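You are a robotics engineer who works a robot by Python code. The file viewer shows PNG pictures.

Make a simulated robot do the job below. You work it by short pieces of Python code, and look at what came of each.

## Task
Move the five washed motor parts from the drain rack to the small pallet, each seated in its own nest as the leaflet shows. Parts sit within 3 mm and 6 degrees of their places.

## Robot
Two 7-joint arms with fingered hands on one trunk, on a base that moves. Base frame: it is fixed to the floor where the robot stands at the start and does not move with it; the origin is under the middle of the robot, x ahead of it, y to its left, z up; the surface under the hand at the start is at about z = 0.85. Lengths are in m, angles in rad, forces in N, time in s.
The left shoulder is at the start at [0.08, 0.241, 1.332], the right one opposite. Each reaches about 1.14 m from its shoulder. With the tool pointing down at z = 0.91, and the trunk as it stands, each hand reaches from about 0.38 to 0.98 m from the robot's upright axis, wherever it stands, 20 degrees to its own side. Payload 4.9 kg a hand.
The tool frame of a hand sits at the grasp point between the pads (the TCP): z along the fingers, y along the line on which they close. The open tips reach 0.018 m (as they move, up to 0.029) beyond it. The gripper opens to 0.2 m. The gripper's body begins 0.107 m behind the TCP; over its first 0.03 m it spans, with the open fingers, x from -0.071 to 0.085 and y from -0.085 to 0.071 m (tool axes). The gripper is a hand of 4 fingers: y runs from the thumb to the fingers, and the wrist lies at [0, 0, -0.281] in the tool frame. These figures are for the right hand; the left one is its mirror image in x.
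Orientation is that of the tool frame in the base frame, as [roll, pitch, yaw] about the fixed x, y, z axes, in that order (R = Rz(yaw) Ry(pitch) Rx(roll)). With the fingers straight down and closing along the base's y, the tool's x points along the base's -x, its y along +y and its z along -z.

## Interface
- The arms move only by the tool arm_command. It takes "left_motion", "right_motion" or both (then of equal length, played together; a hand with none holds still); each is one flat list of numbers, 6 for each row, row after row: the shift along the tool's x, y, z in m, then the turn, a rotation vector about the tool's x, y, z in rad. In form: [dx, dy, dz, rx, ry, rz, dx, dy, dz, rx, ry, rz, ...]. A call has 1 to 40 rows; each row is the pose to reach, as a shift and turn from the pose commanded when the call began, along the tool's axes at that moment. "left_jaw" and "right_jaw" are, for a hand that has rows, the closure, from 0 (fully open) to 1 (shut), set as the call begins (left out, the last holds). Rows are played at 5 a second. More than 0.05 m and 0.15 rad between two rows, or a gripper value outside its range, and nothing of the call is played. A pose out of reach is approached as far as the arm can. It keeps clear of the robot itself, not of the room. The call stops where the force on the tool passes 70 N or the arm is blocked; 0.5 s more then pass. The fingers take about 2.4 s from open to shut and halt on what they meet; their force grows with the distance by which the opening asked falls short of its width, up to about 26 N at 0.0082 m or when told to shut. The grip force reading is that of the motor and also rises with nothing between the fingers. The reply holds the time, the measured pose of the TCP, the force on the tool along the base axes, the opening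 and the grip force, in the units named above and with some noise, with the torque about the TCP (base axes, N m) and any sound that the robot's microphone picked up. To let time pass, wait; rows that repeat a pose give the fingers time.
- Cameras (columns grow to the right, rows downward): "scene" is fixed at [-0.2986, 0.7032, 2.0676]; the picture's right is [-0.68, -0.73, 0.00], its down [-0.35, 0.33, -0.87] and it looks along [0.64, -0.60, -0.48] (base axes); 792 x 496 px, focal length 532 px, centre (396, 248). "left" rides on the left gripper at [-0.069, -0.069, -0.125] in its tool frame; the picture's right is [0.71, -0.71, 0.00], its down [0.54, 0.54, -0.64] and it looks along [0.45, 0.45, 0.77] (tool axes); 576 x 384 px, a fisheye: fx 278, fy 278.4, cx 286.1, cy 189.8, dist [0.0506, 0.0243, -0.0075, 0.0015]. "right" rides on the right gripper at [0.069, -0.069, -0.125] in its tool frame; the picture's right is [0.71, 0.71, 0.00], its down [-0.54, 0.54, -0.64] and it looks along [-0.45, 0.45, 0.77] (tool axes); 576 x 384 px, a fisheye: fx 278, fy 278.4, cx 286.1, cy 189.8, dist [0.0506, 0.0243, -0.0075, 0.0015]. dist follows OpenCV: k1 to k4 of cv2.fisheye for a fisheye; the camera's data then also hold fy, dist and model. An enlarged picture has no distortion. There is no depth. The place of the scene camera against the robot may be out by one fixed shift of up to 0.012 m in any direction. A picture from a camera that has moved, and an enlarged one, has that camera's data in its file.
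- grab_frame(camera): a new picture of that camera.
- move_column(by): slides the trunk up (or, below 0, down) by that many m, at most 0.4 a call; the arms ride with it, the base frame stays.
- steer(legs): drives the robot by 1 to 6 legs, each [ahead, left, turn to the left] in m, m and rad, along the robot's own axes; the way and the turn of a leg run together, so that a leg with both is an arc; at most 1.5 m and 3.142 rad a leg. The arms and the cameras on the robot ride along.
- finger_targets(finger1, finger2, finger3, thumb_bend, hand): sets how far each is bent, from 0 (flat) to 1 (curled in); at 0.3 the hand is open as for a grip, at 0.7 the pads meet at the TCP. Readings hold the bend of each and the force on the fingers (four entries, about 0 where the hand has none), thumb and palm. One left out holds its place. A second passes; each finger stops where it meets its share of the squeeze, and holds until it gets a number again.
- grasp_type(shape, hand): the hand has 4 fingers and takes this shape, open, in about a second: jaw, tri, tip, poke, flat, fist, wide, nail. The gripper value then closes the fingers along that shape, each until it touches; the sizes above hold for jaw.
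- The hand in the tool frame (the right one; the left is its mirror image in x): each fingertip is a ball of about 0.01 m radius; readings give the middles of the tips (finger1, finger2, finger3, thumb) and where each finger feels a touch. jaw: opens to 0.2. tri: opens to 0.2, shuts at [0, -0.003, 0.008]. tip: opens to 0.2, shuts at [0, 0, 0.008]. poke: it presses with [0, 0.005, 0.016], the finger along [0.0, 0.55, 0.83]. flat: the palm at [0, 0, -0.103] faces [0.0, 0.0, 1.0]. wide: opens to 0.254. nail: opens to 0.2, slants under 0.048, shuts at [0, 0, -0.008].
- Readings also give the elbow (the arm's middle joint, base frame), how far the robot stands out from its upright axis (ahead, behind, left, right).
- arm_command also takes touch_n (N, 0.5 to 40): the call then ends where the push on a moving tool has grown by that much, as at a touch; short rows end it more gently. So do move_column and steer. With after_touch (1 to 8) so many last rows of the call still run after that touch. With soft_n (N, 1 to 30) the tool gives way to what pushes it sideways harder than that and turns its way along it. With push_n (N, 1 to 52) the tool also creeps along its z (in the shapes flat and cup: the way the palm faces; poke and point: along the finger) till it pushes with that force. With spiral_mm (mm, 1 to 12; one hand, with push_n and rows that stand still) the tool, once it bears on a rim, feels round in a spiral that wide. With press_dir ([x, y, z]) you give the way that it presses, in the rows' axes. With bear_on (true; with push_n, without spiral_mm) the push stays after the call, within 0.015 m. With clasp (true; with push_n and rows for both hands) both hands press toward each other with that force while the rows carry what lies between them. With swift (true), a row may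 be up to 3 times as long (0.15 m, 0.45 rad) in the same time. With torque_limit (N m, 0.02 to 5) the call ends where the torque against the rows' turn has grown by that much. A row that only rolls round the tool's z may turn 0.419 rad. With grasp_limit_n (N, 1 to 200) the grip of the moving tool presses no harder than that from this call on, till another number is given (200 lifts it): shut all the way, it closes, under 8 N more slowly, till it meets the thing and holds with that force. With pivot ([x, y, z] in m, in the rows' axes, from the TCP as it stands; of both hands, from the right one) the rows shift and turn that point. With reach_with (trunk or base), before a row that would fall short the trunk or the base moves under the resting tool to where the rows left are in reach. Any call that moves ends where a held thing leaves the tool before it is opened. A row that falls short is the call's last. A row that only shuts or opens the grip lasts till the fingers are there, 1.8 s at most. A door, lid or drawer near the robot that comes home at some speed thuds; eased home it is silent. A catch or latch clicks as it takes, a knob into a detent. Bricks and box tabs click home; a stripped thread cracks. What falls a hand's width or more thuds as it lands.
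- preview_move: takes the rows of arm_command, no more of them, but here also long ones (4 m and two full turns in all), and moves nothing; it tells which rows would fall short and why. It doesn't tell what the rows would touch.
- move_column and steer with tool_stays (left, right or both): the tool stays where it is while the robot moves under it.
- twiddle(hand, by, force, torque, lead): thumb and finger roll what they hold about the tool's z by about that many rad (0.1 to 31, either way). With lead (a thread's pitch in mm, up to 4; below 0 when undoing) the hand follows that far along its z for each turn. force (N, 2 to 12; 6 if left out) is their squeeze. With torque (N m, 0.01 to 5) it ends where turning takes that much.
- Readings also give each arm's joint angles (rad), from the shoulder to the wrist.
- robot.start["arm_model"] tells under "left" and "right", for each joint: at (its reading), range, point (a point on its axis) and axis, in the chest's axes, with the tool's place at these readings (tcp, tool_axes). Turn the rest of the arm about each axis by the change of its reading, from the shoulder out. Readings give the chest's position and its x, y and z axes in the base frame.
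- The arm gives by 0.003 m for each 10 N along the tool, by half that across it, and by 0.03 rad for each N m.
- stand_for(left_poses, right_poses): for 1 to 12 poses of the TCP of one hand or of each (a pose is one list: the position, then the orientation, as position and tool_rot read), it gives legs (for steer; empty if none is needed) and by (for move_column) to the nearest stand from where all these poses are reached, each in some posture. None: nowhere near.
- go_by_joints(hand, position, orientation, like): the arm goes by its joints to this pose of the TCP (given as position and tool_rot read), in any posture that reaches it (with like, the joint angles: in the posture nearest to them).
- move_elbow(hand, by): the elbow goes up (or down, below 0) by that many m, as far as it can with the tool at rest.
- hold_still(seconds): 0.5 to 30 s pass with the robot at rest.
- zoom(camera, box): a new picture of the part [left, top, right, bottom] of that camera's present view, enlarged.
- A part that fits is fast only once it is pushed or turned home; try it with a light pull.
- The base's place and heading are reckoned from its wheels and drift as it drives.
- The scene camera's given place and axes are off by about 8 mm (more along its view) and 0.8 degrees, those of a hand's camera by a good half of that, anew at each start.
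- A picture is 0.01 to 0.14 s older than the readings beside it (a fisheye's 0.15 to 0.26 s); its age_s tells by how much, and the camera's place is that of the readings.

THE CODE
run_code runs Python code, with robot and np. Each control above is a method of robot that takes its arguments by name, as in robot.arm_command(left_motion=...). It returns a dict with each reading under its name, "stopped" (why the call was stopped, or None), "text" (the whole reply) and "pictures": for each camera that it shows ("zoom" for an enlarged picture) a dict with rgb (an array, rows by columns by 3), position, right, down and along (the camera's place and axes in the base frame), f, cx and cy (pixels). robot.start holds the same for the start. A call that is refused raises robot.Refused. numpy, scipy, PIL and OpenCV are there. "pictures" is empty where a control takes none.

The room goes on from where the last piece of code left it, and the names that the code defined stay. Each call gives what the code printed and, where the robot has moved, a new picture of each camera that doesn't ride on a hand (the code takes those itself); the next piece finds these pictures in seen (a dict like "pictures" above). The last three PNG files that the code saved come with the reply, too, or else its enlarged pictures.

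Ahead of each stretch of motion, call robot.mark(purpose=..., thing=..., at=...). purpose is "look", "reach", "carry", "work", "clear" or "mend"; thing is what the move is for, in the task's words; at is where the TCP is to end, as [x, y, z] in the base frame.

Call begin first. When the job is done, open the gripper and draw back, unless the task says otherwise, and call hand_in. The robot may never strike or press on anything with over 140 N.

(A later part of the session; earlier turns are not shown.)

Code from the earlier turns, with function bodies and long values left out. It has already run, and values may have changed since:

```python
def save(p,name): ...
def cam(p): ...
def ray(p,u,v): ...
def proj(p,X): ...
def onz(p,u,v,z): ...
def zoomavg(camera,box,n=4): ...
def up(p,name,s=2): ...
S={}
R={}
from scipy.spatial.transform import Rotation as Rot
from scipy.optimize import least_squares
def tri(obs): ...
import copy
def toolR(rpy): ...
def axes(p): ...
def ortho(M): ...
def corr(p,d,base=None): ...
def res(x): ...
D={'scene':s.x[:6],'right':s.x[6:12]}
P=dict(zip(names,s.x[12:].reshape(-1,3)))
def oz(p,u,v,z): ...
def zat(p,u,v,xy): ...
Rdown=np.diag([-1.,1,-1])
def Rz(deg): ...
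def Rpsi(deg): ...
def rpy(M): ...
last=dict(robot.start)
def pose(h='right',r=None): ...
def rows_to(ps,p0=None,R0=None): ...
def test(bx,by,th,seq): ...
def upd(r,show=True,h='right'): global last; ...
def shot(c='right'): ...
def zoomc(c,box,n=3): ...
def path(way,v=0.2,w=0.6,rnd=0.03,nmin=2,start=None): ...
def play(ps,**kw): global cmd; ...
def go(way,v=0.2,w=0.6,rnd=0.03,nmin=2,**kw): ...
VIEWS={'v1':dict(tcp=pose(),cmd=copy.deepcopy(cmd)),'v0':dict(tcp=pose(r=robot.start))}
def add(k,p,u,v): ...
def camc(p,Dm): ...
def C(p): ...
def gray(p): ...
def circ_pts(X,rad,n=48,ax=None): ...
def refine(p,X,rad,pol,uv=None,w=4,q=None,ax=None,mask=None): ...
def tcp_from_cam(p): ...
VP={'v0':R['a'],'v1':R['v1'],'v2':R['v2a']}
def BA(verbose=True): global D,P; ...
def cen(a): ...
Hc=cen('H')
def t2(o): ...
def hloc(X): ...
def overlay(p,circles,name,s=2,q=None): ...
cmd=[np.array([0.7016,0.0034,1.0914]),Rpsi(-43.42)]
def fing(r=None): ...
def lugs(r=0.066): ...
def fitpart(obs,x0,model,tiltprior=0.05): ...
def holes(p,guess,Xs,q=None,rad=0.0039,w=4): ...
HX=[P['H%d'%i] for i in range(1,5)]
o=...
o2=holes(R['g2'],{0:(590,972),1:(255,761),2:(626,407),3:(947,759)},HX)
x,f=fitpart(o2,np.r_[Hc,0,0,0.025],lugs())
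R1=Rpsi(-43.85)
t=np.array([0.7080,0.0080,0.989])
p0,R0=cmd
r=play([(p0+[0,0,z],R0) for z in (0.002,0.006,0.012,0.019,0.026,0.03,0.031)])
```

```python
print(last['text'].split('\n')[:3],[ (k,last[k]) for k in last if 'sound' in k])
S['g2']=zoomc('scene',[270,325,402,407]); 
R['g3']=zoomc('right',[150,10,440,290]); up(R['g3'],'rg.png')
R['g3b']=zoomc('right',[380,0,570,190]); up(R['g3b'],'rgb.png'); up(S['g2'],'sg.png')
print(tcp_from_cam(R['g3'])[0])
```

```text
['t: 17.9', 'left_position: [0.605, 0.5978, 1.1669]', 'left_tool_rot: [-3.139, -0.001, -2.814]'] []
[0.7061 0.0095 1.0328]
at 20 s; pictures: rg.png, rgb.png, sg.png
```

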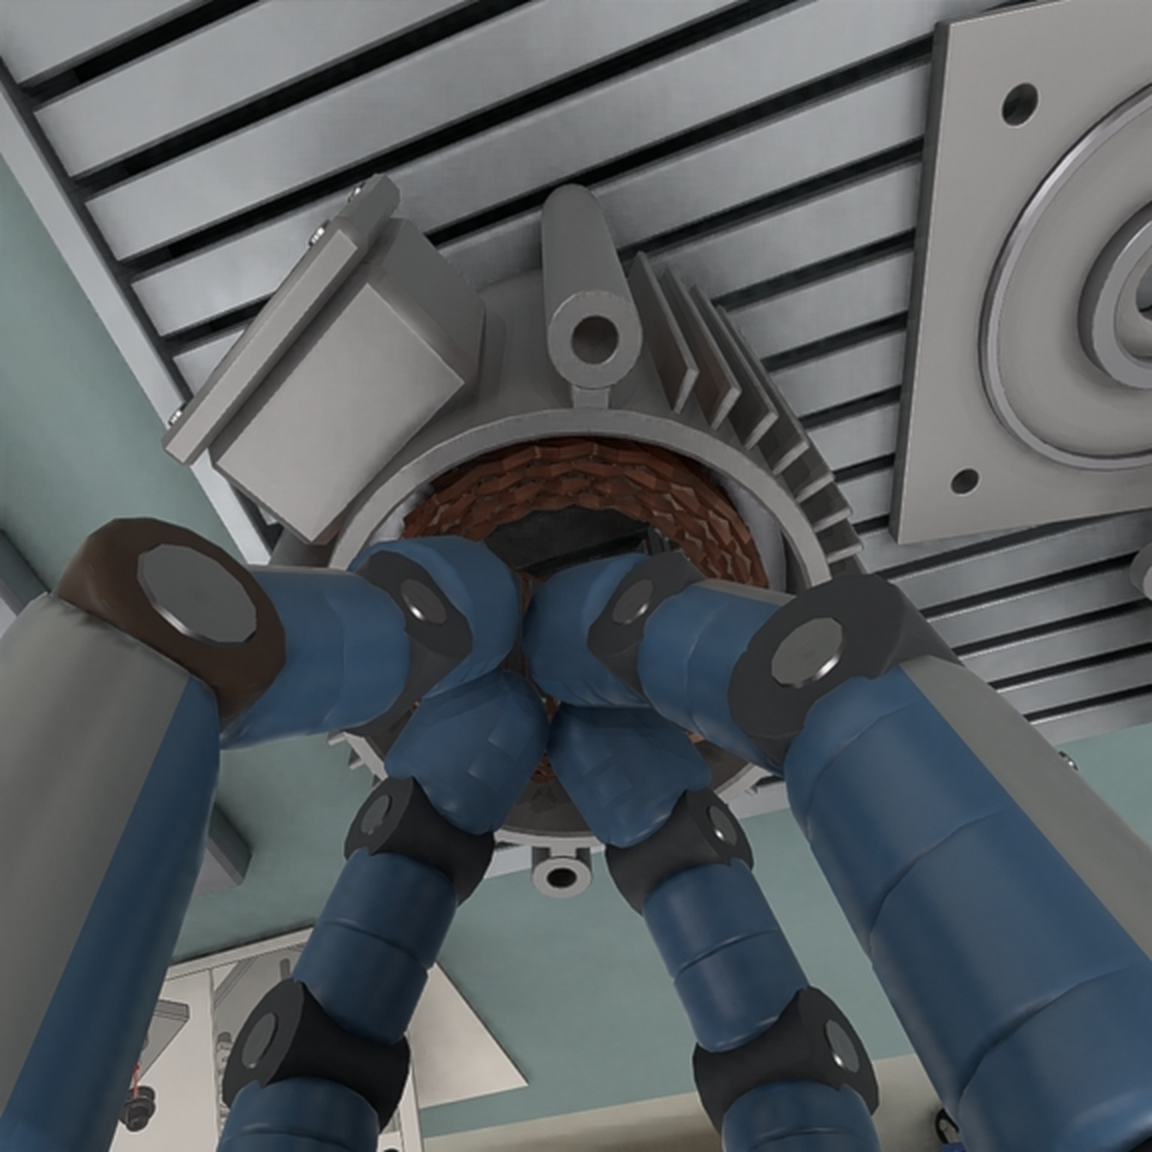

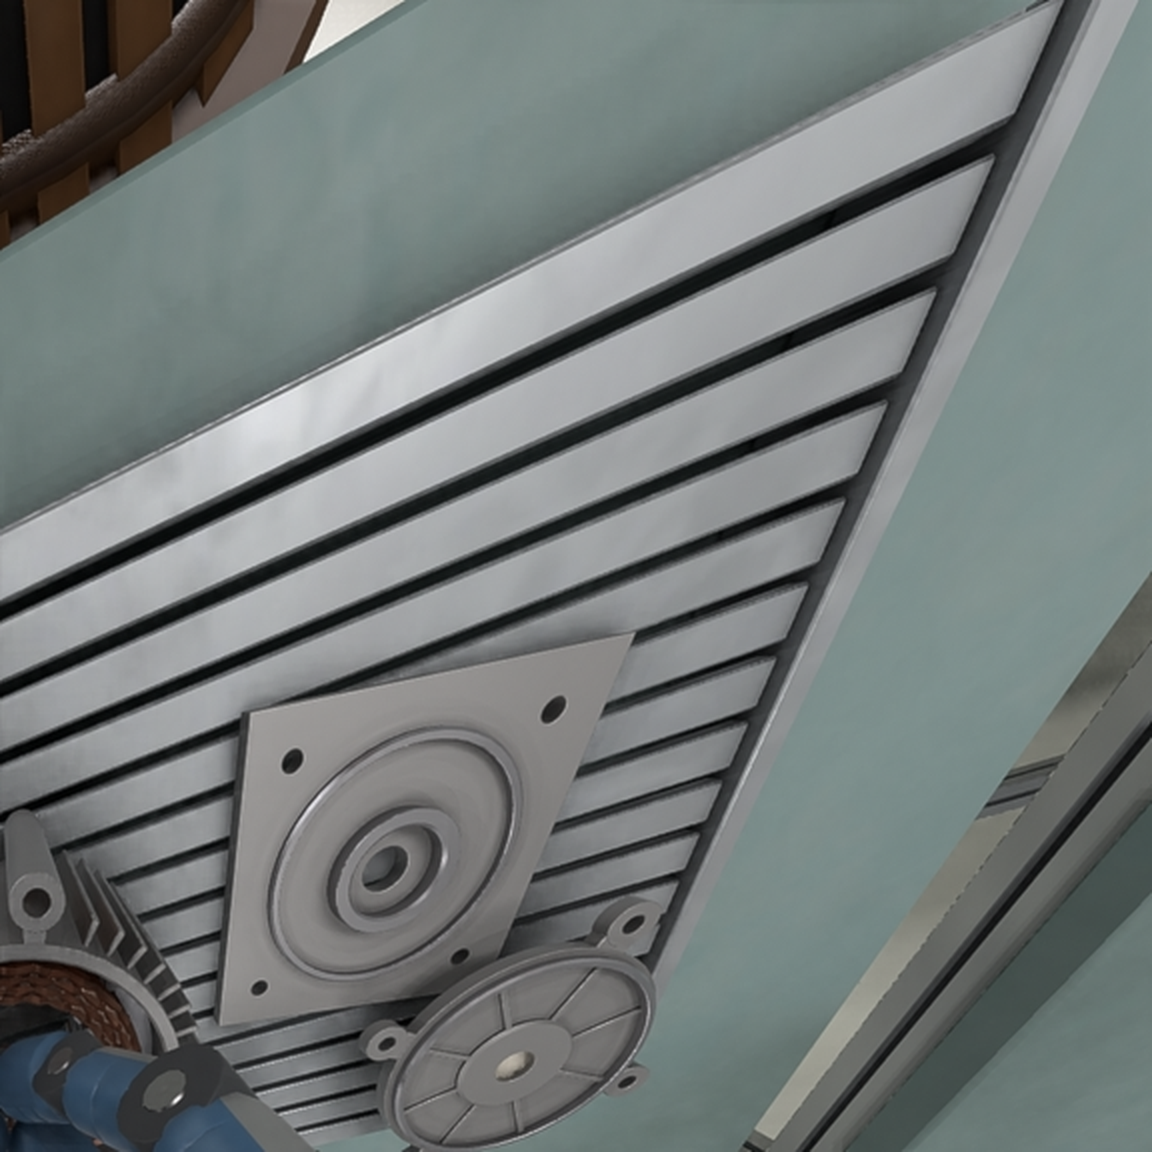

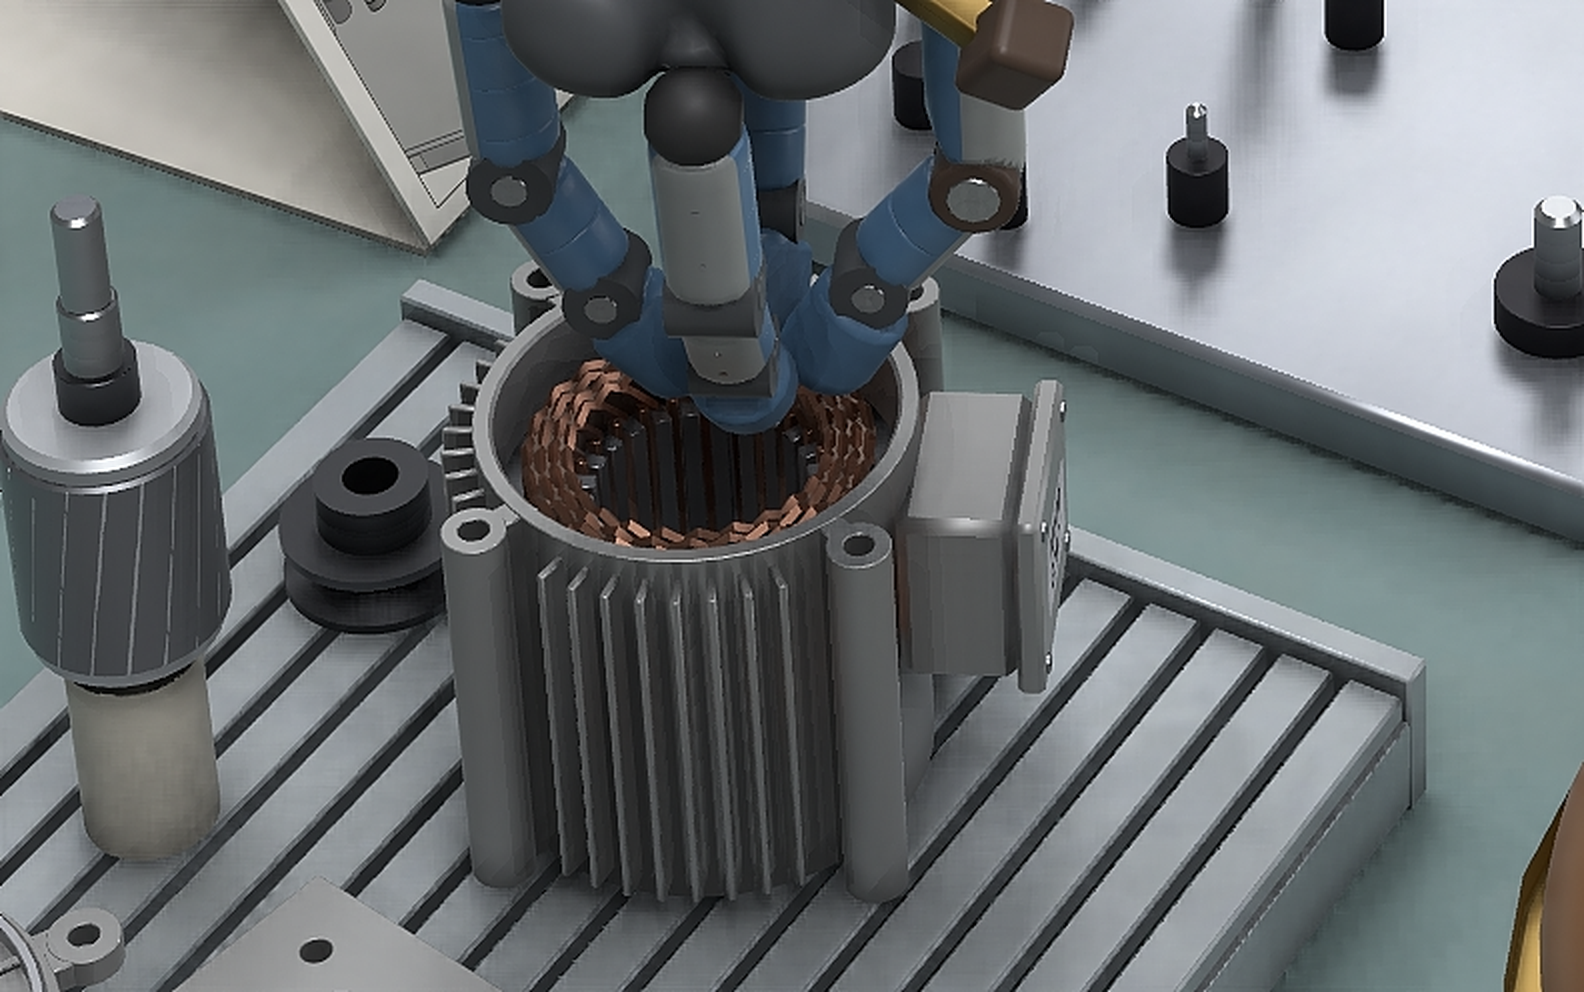

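```python
def newview(v,pics):
    VIEWS[v]=dict(tcp=pose(),cmd=copy.deepcopy(cmd)); VP[v]=pics[0]
    for p in pics: p['view']=v
def addr(k,p,u,v,rad=0.0039,pol=1,w=3):
    c,rr,e=refine(p,P[k],rad,pol,uv=(u,v),w=w); print(k,np.round(c-[u,v],1),round(rr*1000,2),round(e,2)); add(k,p,*c)
def toolpose(v):
    p,M=tcp_from_cam(VP[v]); d=D[v]; Rv=Rot.from_rotvec(d[3:]).as_matrix(); return p+d[:3],Rv@M
def ang(M): return np.round(Rot.from_matrix(M@Rdown.T).as_euler('zyx',degrees=True)[::-1],2)
newview('v3',[R['g3'],R['g3b']])
for k,(u,v) in dict(F1=(965,481),F2=(1020,104)).items(): addr(k,R['g3'],u,v)
for k,(u,v) in dict(F3=(553,709),F4=(460,957),E2=(386,1044),E3=(633,922),E4=(627,1081)).items(): addr(k,R['g3b'],u,v)
BA(False); print(D['right'],D['v3'],toolpose('v3')[0],ang(toolpose('v3')[1]))
o=holes(S['g2'],{2:(857,544),3:(474,530)},HX)+holes(R['g3'],{0:(562,876),2:(595,340)},HX)
x,f=fitpart(o,np.r_[Hc,0,0,0.025],lugs(),1e-4); print(x,np.degrees(x[5]),np.round(f,1)); Hx=x
```

```text
F1 [-0.   0.7] 3.9 0.01
F2 [-0.1  0.7] 3.98 0.02
F3 [0.5 0.8] 3.85 0.03
F4 [-0.2 -0.4] 3.68 0.02
E2 [1.  0.1] 3.51 0.05
E3 [0.4 2.7] 3.52 0.07
E4 [-0.  1.] 3.4 0.04
[-0.0003  0.0023  0.0017 -0.0016  0.002   0.0058] [ 0.0006 -0.0005  0.0001  0.0004 -0.0001 -0.0003] [0.7067 0.0091 1.0329] [ -0.13  -0.13 -43.92]
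[ 0.7203  0.0181  1.0001  0.     -0.     -0.0056] -0.31989352326828796 [-0.  -0.3 -0.   0.1 -0.1 -0.2  0.1 -0.   0.  -0. ]
at 20 s; pictures: none, as the robot has not moved
```

```python
cmd=[np.array([0.7067,0.0091,1.0329]),Rpsi(-43.92)]
robot.mark(purpose='mend',thing='motor housing',at=[0.7203,0.0181,0.966])
r=go([([0.7203,0.0181,1.030],Rpsi(-15.0))],w=0.45,nmin=9,right_jaw=0.2); fing()
if r['right_width']>0.152:
    r=go([([0.7203,0.0181,0.966],Rpsi(-15.0))],v=0.1); fing()
    if r['stopped'] is None and max(r['right_finger forces'])<1:
        r=play([tuple(cmd)]*2,right_jaw=1.0); fing(); print(r.get('right_mean force'))
S['g2']=zoomc('scene',[270,325,402,407]); up(S['g2'],'sg.png')
R['g2']=zoomc('right',[150,10,440,290]); up(R['g2'],'rg.png')
```

```text
t 22.5 stop None pos [0.7202 0.0181 1.0289] tilt/psi [ -0.09   0.4  -15.1 ] F [-1.0, 0.9, 0.5] M [0.03, -0.01, -0.02] w 0.1587 g 0.1
  meas-cmd mm [-0.1  0.  -1.1] deg [ 0.02  0.41 -0.1 ] joints [0.82, 1.55, -1.627, 1.965, 1.531, -1.524, 0.168] chest z 1.3433
bend [0.38, 0.38, 0.38, 0.39] ff [0.0, 0.1, 0.1, 0.0, 0.0, 0.1] tips [[0.0894, 0.0001, 0.0085], [0.0002, 0.089, 0.0094], [-0.0891, 0.0003, 0.0086], [-0.0002, -0.09, 0.0093]] []
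t 24.3 stop None pos [0.7208 0.0178 0.9642] tilt/psi [ -0.09   0.29 -15.1 ] F [0.3, 0.3, 0.5] M [0.01, 0.05, 0.02] w 0.1587 g 0.1
  meas-cmd mm [ 0.5 -0.3 -1.8] deg [-0.01  0.3  -0.1 ] joints [0.812, 1.494, -1.726, 1.944, 1.443, -1.452, 0.166] chest z 1.3402
bend [0.38, 0.38, 0.38, 0.39] ff [0.0, 0.1, 0.1, 0.0, 0.0, 0.0] tips [[0.0894, 0.0001, 0.0085], [0.0002, 0.089, 0.0094], [-0.0891, 0.0003, 0.0086], [-0.0002, -0.09, 0.0093]] []
t 27.0 stop None pos [0.7223 0.0184 0.9638] tilt/psi [  0.26   0.29 -14.47] F [2.7, 0.1, 0.7] M [0.11, -0.04, 0.39] w 0.1113 g 25.9
  meas-cmd mm [ 2.   0.3 -2.2] deg [0.33 0.21 0.53] joints [0.815, 1.494, -1.726, 1.944, 1.442, -1.449, 0.154] chest z 1.3422
bend [0.49, 0.47, 0.47, 0.48] ff [160.8, 25.2, 24.2, 0.0, 24.3, 0.0] tips [[0.0631, -0.0053, 0.0072], [0.0011, 0.068, 0.0083], [-0.0674, 0.0002, 0.0082], [0.0002, -0.0639, 0.0069]] [('right_touch', [[0.0631, -0.0038, 0.0072], [-0.0014, 0.0618, 0.0086], [-0.0639, -0.0011, 0.008], [0.0012, -0.0618, 0.0056]])]
[1.05, 0.27, 0.03]
at 27 s; pictures: scene, sg.png, rg.png
```

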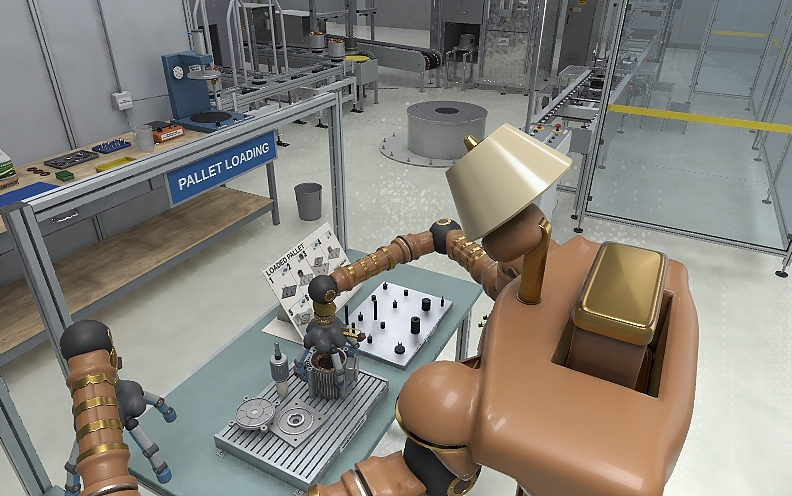

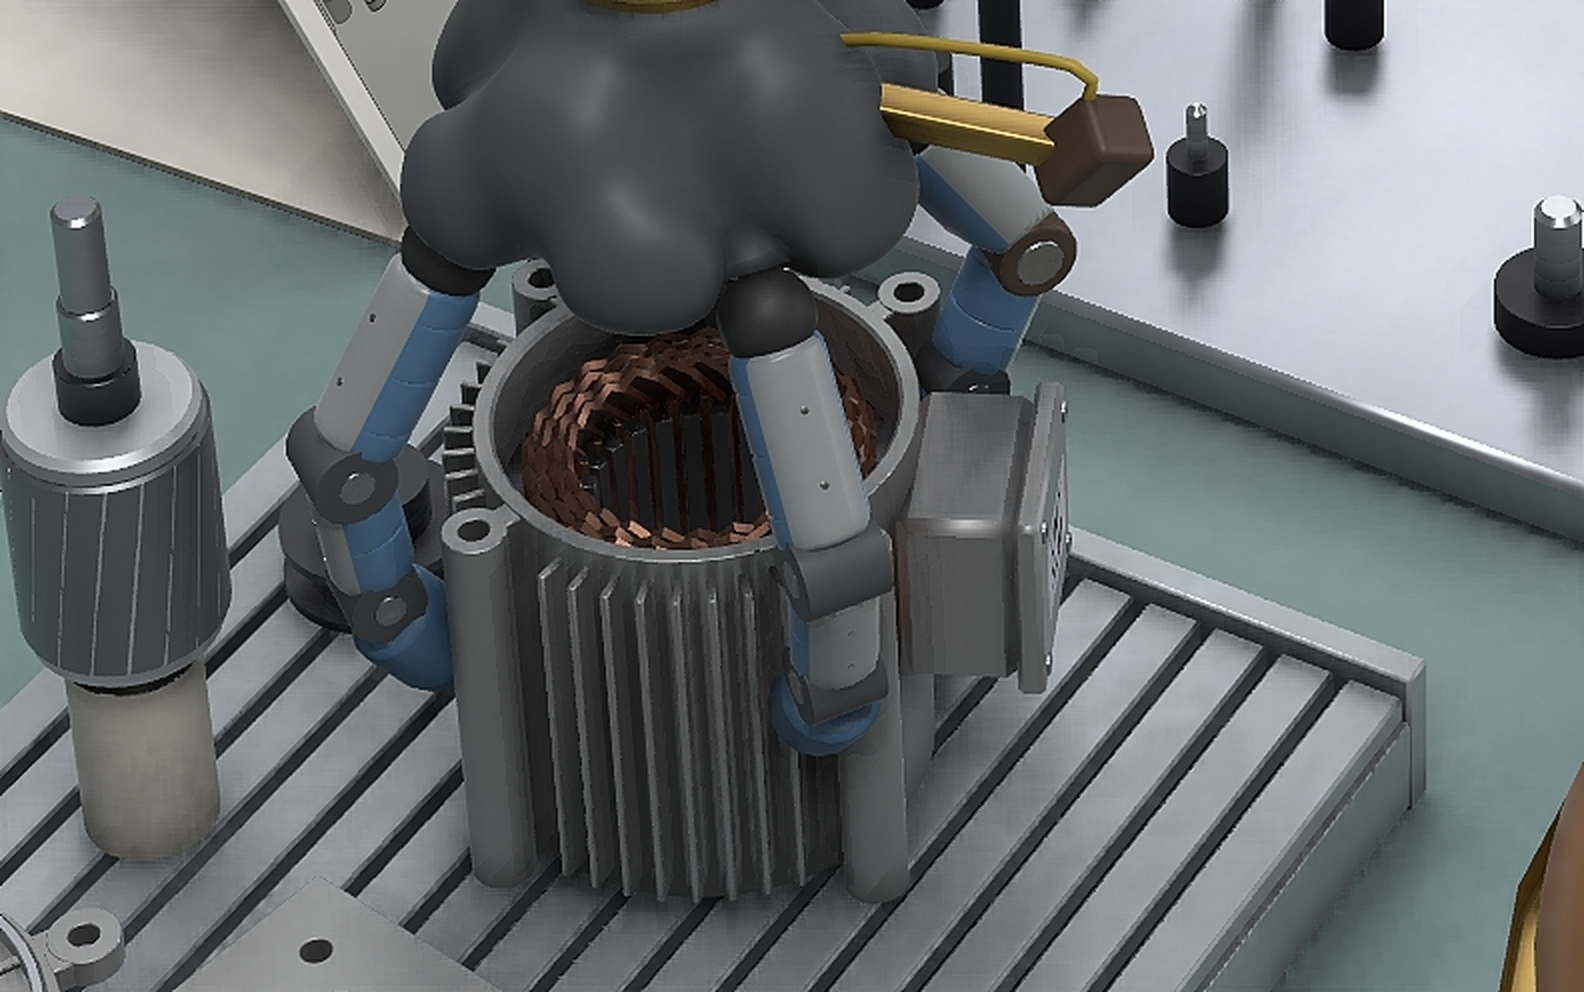

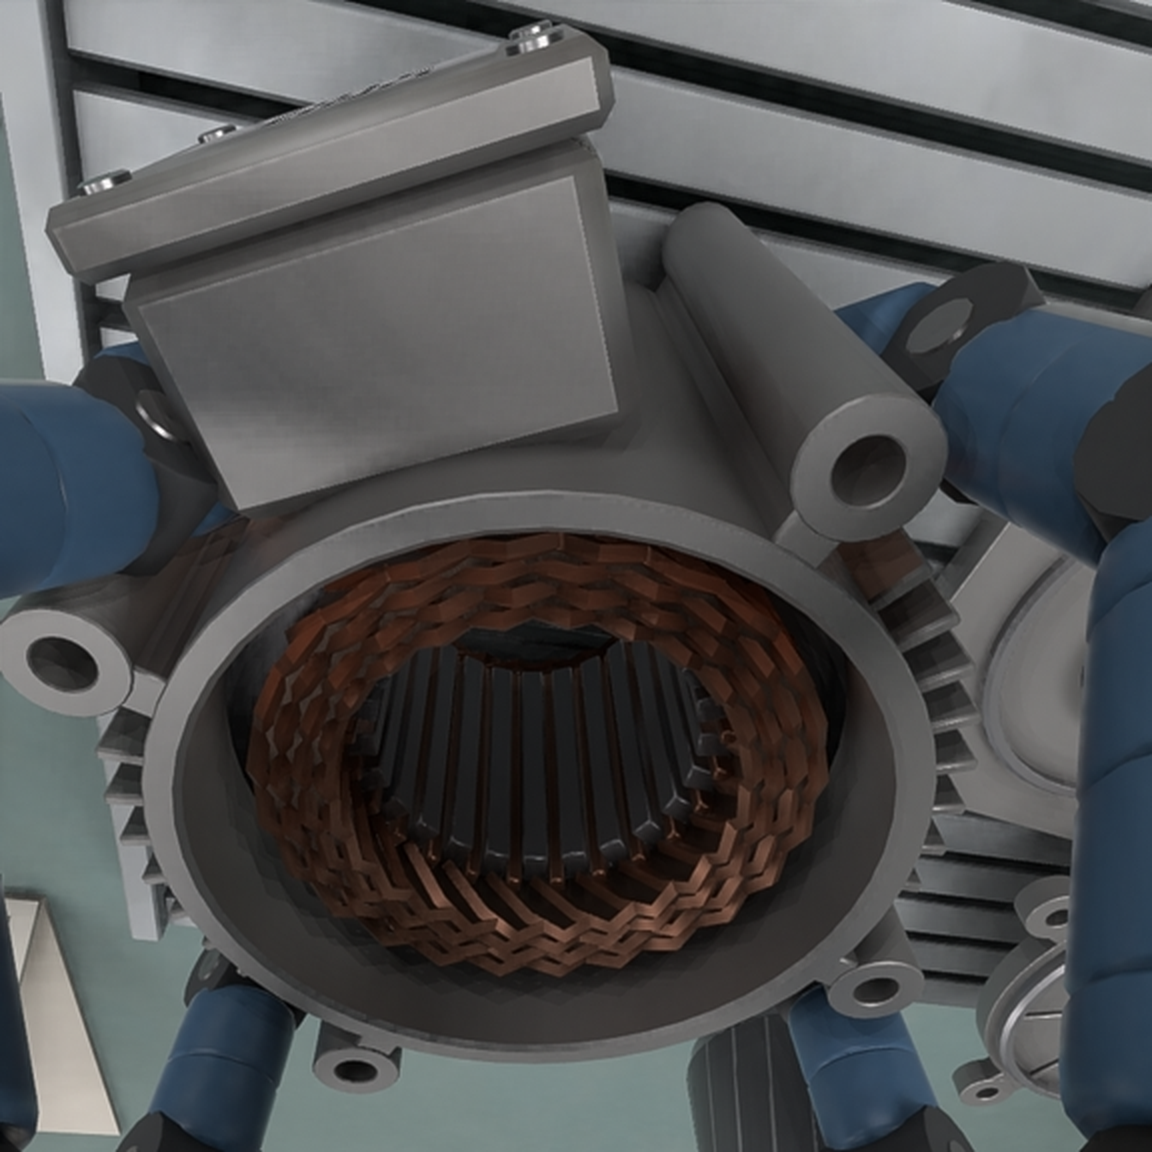

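```python
robot.mark(purpose='mend',thing='motor housing',at=[0.7203,0.0181,0.966])
r=play([tuple(cmd)],right_jaw=0.25); fing()
S['g2']=zoomc('scene',[270,325,402,407]); up(S['g2'],'sg.png')
R['g2']=zoomc('right',[150,10,440,290]); up(R['g2'],'rg.png')
```

```text
t 29.1 stop None pos [0.7257 0.0152 0.9654] tilt/psi [ -0.38  -0.46 -15.27] F [9.7, -5.2, 1.3] M [-0.24, -0.27, 0.04] w 0.1509 g 0.1
  meas-cmd mm [ 5.4 -2.9 -0.6] deg [-0.48 -0.34 -0.28] joints [0.812, 1.501, -1.728, 1.944, 1.436, -1.457, 0.169] chest z 1.3418
bend [0.39, 0.4, 0.4, 0.4] ff [88.9, 0.0, 0.1, 0.1, 0.0, 0.0] tips [[0.088, -0.0001, 0.0084], [-0.0002, 0.0841, 0.0076], [-0.0846, -0.0001, 0.0083], [0.001, -0.0843, 0.0083]] [('right_touch', [[0.0865, -0.0008, 0.0047], None, None, None])]
at 29 s; pictures: scene, sg.png, rg.png
```

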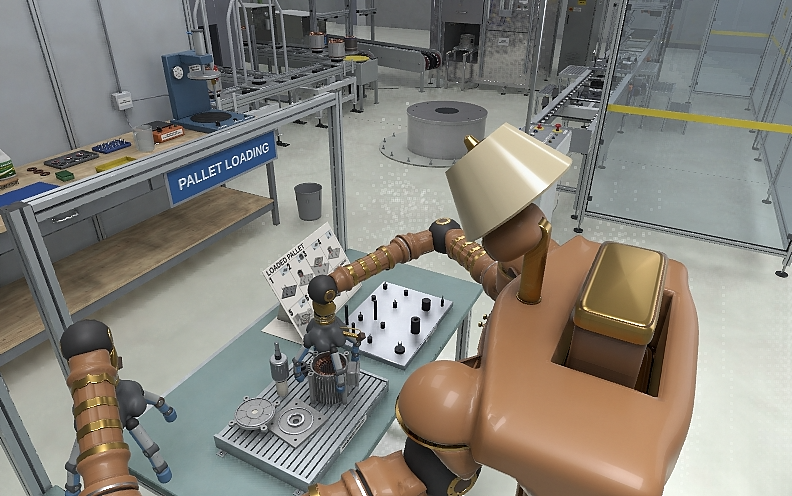

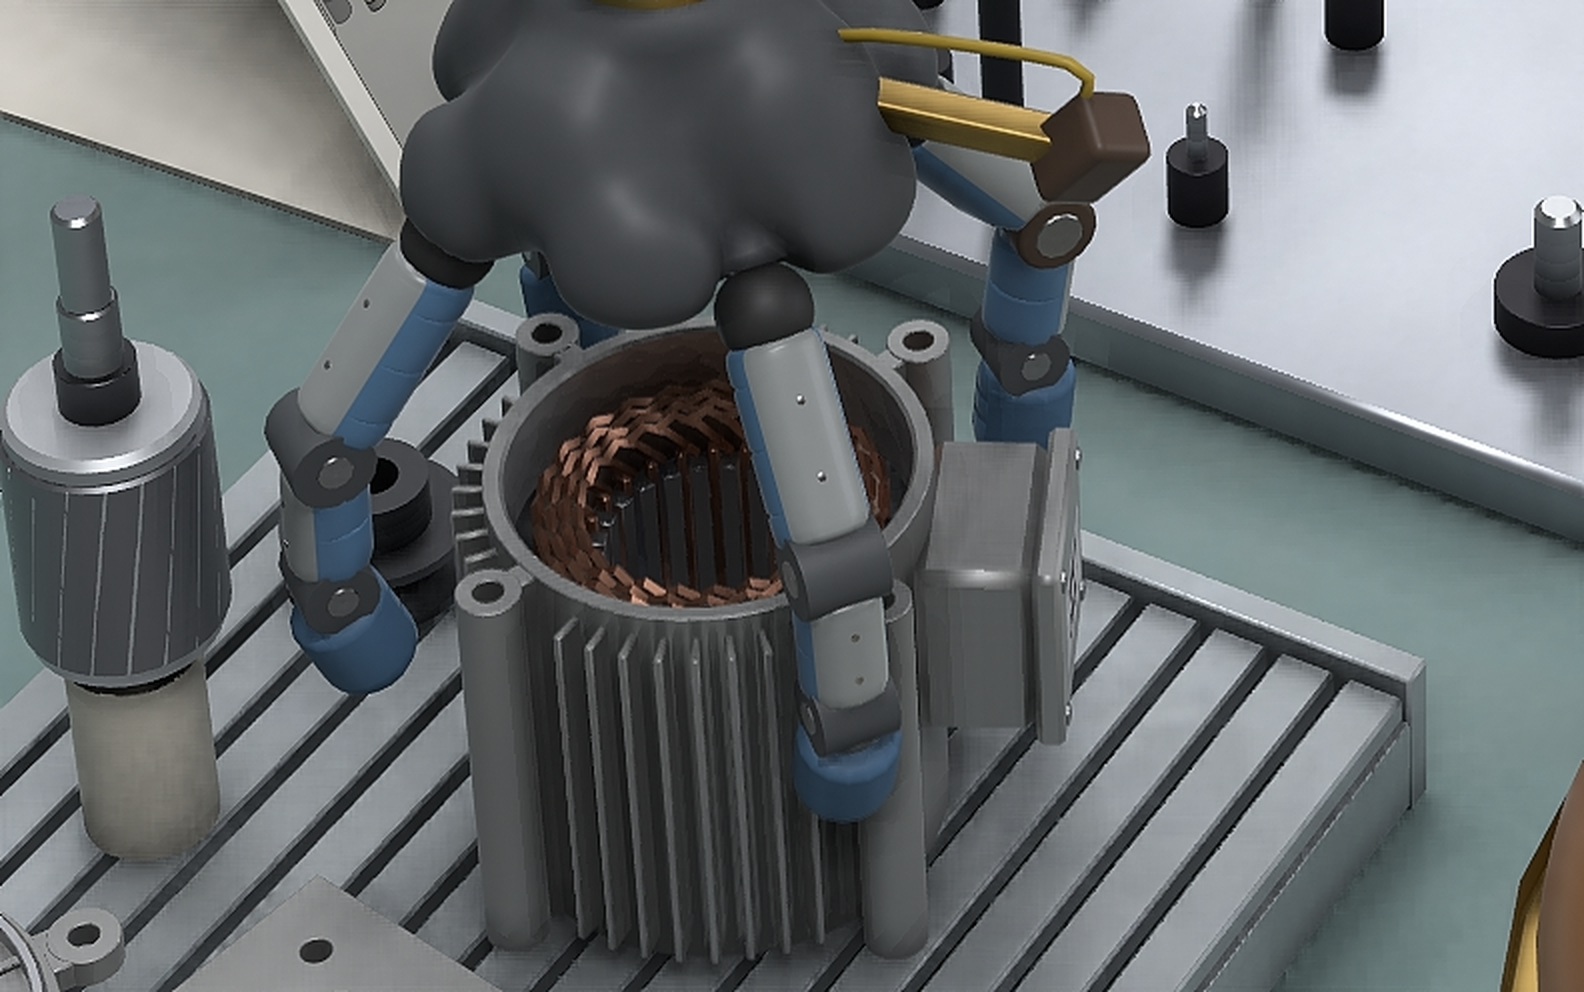

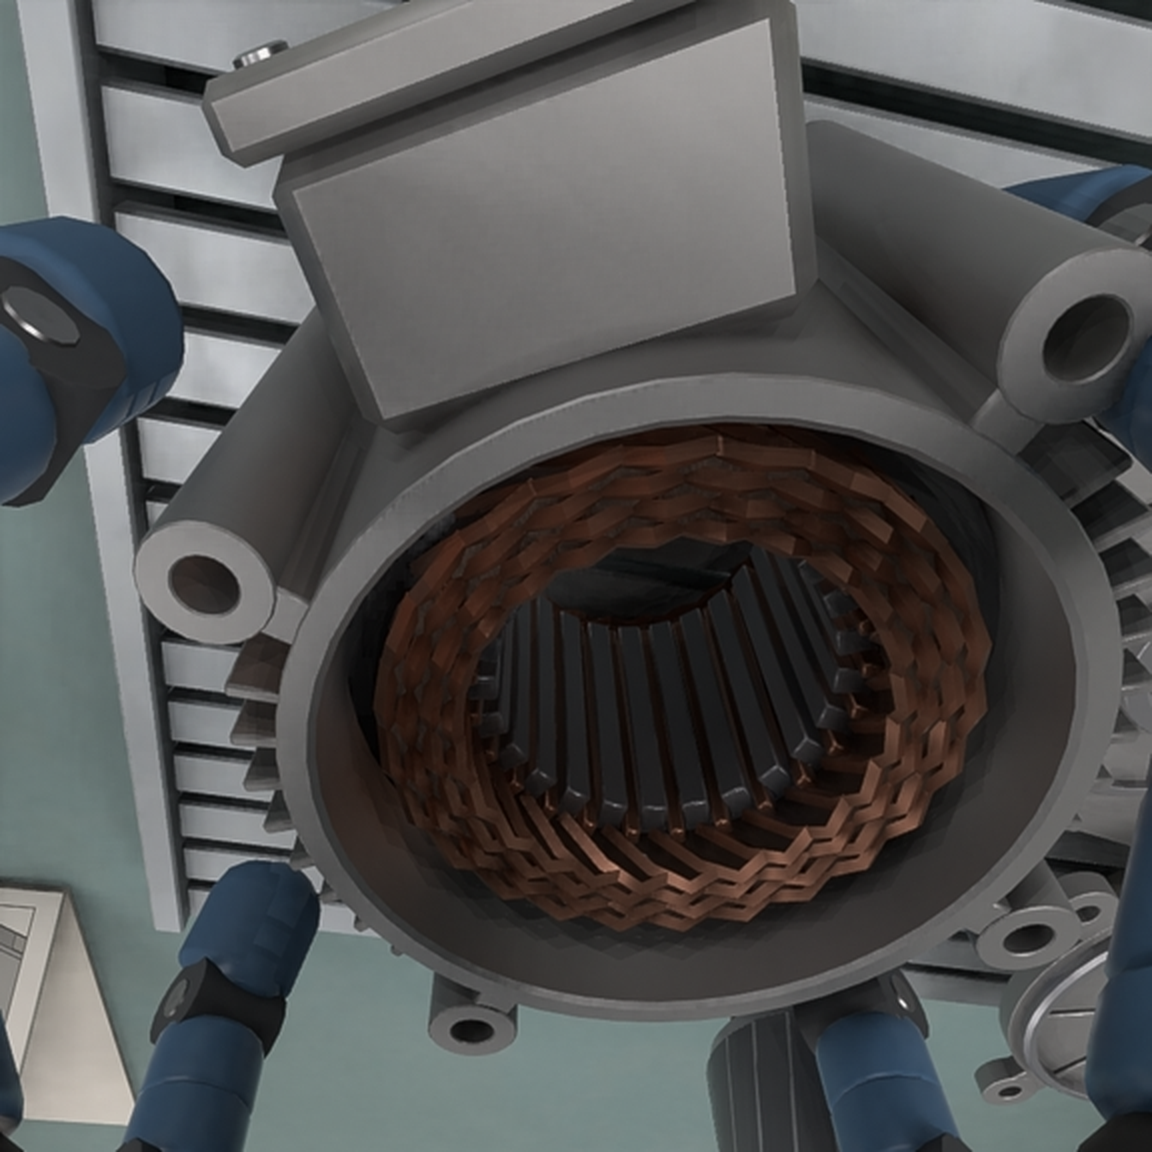

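```python
o=holes(S['g2'],{0:(547,334),1:(918,341),3:(488,592)},HX)
o2=holes(R['g2'],{0:(473,1031),1:(205,585),2:(1087,337),3:(1028,939)},HX)
x,f=fitpart(o,Hx,lugs(),1e-4); print('scene level',x,np.degrees(x[5]),np.round(f,1))
x2,f=fitpart(o2,Hx,lugs()); print('hand',x2,np.degrees(x2[5]),np.round(f,1))
p,M=pose(); pc,Mc=tcp_from_cam(R['g2']); print(p,pc)
tipw=pc+np.array(last['right_fingertips'])@Mc.T; tw=pc+Mc@np.array(last['right_touch'][0])
for X in list(tipw)+[tw]:
    l=Rz(-np.degrees(x2[5])-180)@(X-x2[:3]); print(np.round(l*1000,1),np.round(np.hypot(*l[:2])*1000,1),np.round(np.degrees(np.arctan2(l[1],l[0])),1))
R['z']=zoomc('right',[360,0,540,150]); up(R['z'],'z1.png')
S['z']=zoomc('scene',[305,345,371,400]); up(S['z'],'z2.png')
```

```text
scene level [ 0.7007  0.0287  1.0015 -0.      0.      0.0211] 1.2086805923356032 [-0.1 -0.   0.1  0.1  0.1 -0.1 -0.   0. ]
hand [ 0.7021  0.0264  1.     -0.0008 -0.0066  0.0196] 1.1243003535894311 [ 0.6  0.8 -1.  -1.4 -0.2  1.5  1.1 -1.3 -0.  -0.1]
[0.7257 0.0152 0.9654] [0.7238 0.0146 0.9652]
[ 63.  -12.4 -44.1] 64.2 -11.2
[-45.3 -68.4 -42.8] 82.1 -123.5
[-102.7   36.1  -42.3] 108.8 160.6
[  3.2  92.8 -42.7] 92.9 88.0
[ 61.8 -11.4 -40.3] 62.8 -10.4
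at 29 s; pictures: z1.png, z2.png
```

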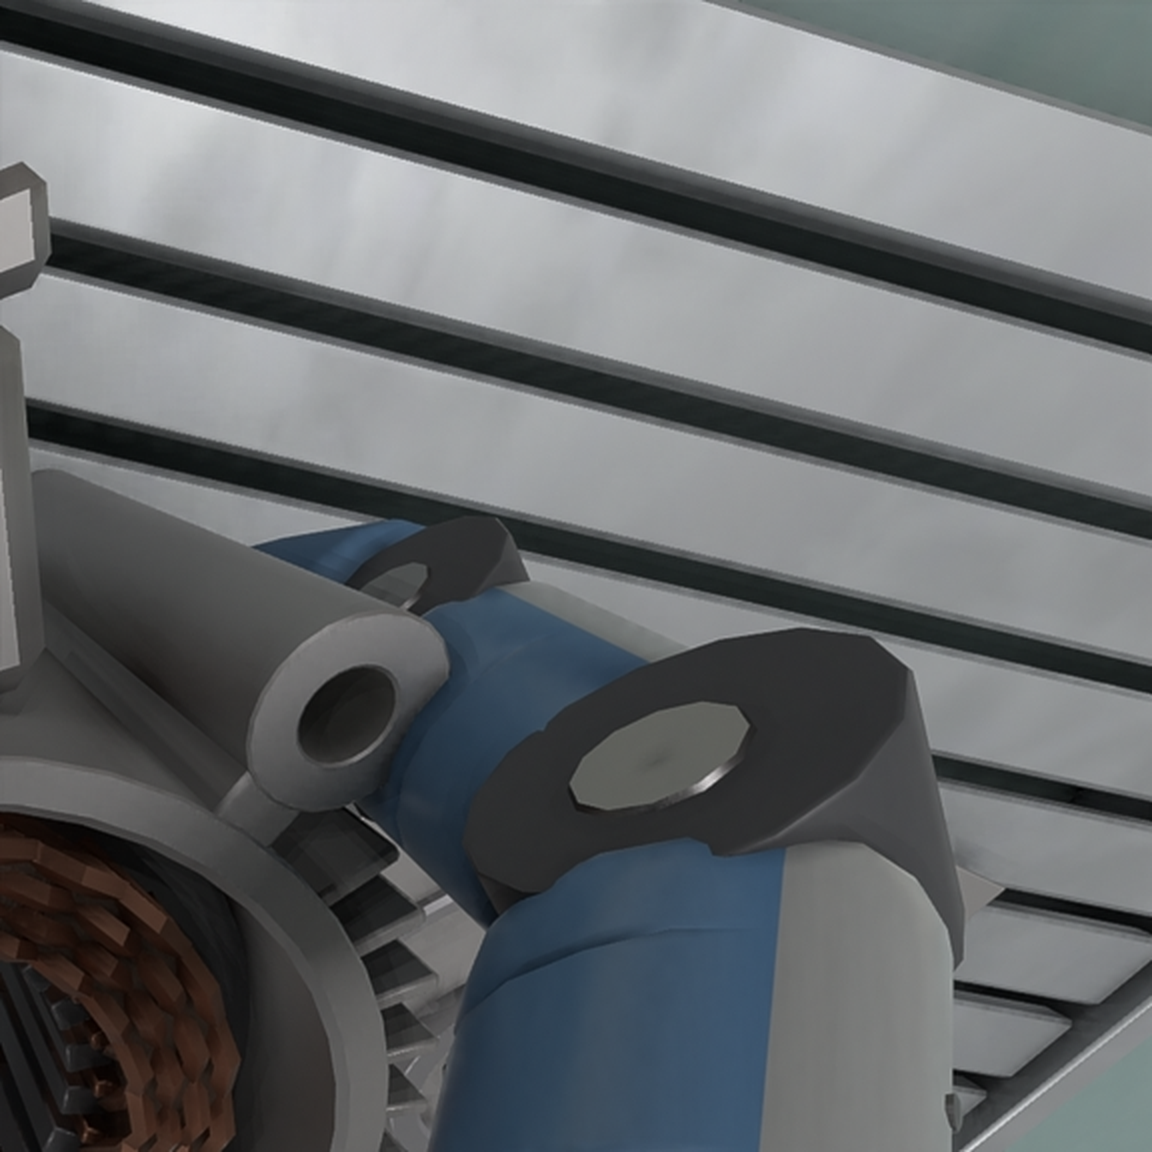

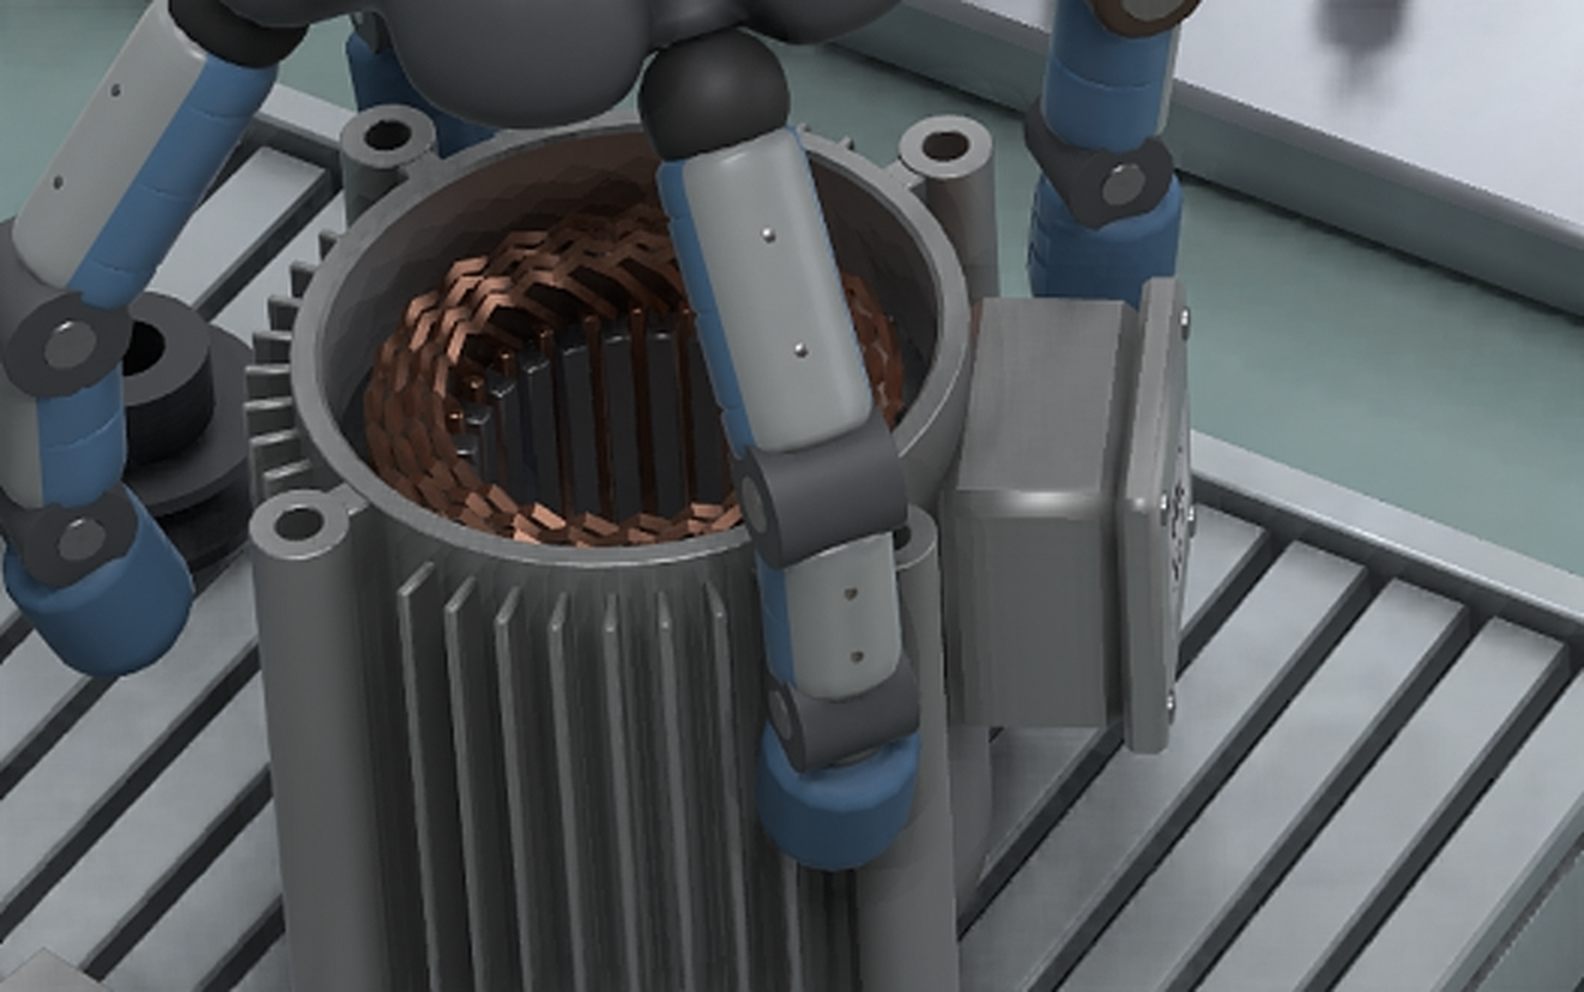

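```python
robot.mark(purpose='mend',thing='motor housing',at=[0.716,0.019,0.952])
p0,R0=cmd; out=R0[:,0]
r=play([(p0+out*0.004*s-[0,0,0.014*s],R0) for s in (0.1,0.25,0.45,0.65,0.85,1)]); fing()
```

```text
t 31.0 stop None pos [0.7168 0.0197 0.9532] tilt/psi [ -0.03   0.69 -15.05] F [1.3, 0.0, 1.7] M [0.05, 0.2, 0.06] w 0.1495 g 0.1
  meas-cmd mm [0.4 0.6 1.2] deg [ 0.15  0.67 -0.05] joints [0.808, 1.477, -1.74, 1.941, 1.426, -1.443, 0.169] chest z 1.3407
bend [0.41, 0.4, 0.4, 0.4] ff [5.8, 0.0, 0.0, 0.1, 0.0, 0.0] tips [[0.0822, -0.0007, 0.0102], [-0.0002, 0.0841, 0.0076], [-0.0846, -0.0001, 0.0083], [0.0003, -0.0851, 0.0084]] [('right_touch', [[0.08, -0.0023, 0.0054], None, None, None])]
at 31 s; pictures: scene
```

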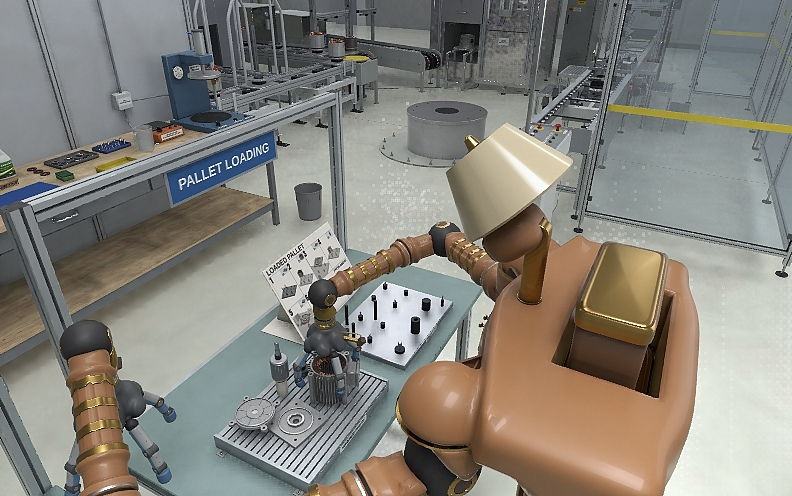

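```python
def look_h(guess_x,sbox=[270,325,402,407],rbox=[150,10,440,290],ids=(0,1,2,3),w=8):
    ps=zoomc('scene',sbox); pr=zoomc('right',rbox)
    X=guess_x[:3]+lugs()@Rz(np.degrees(guess_x[5])).T
    overlay(ps,[(a,0.0039) for a in X],'sg.png'); overlay(pr,[(a,0.0039) for a in X],'rg.png')
    return ps,pr
ps,pr=look_h(np.r_[0.7016,0.0272,1.0,0,0,0.02])
```

```text
at 31 s; pictures: sg.png, rg.png
```

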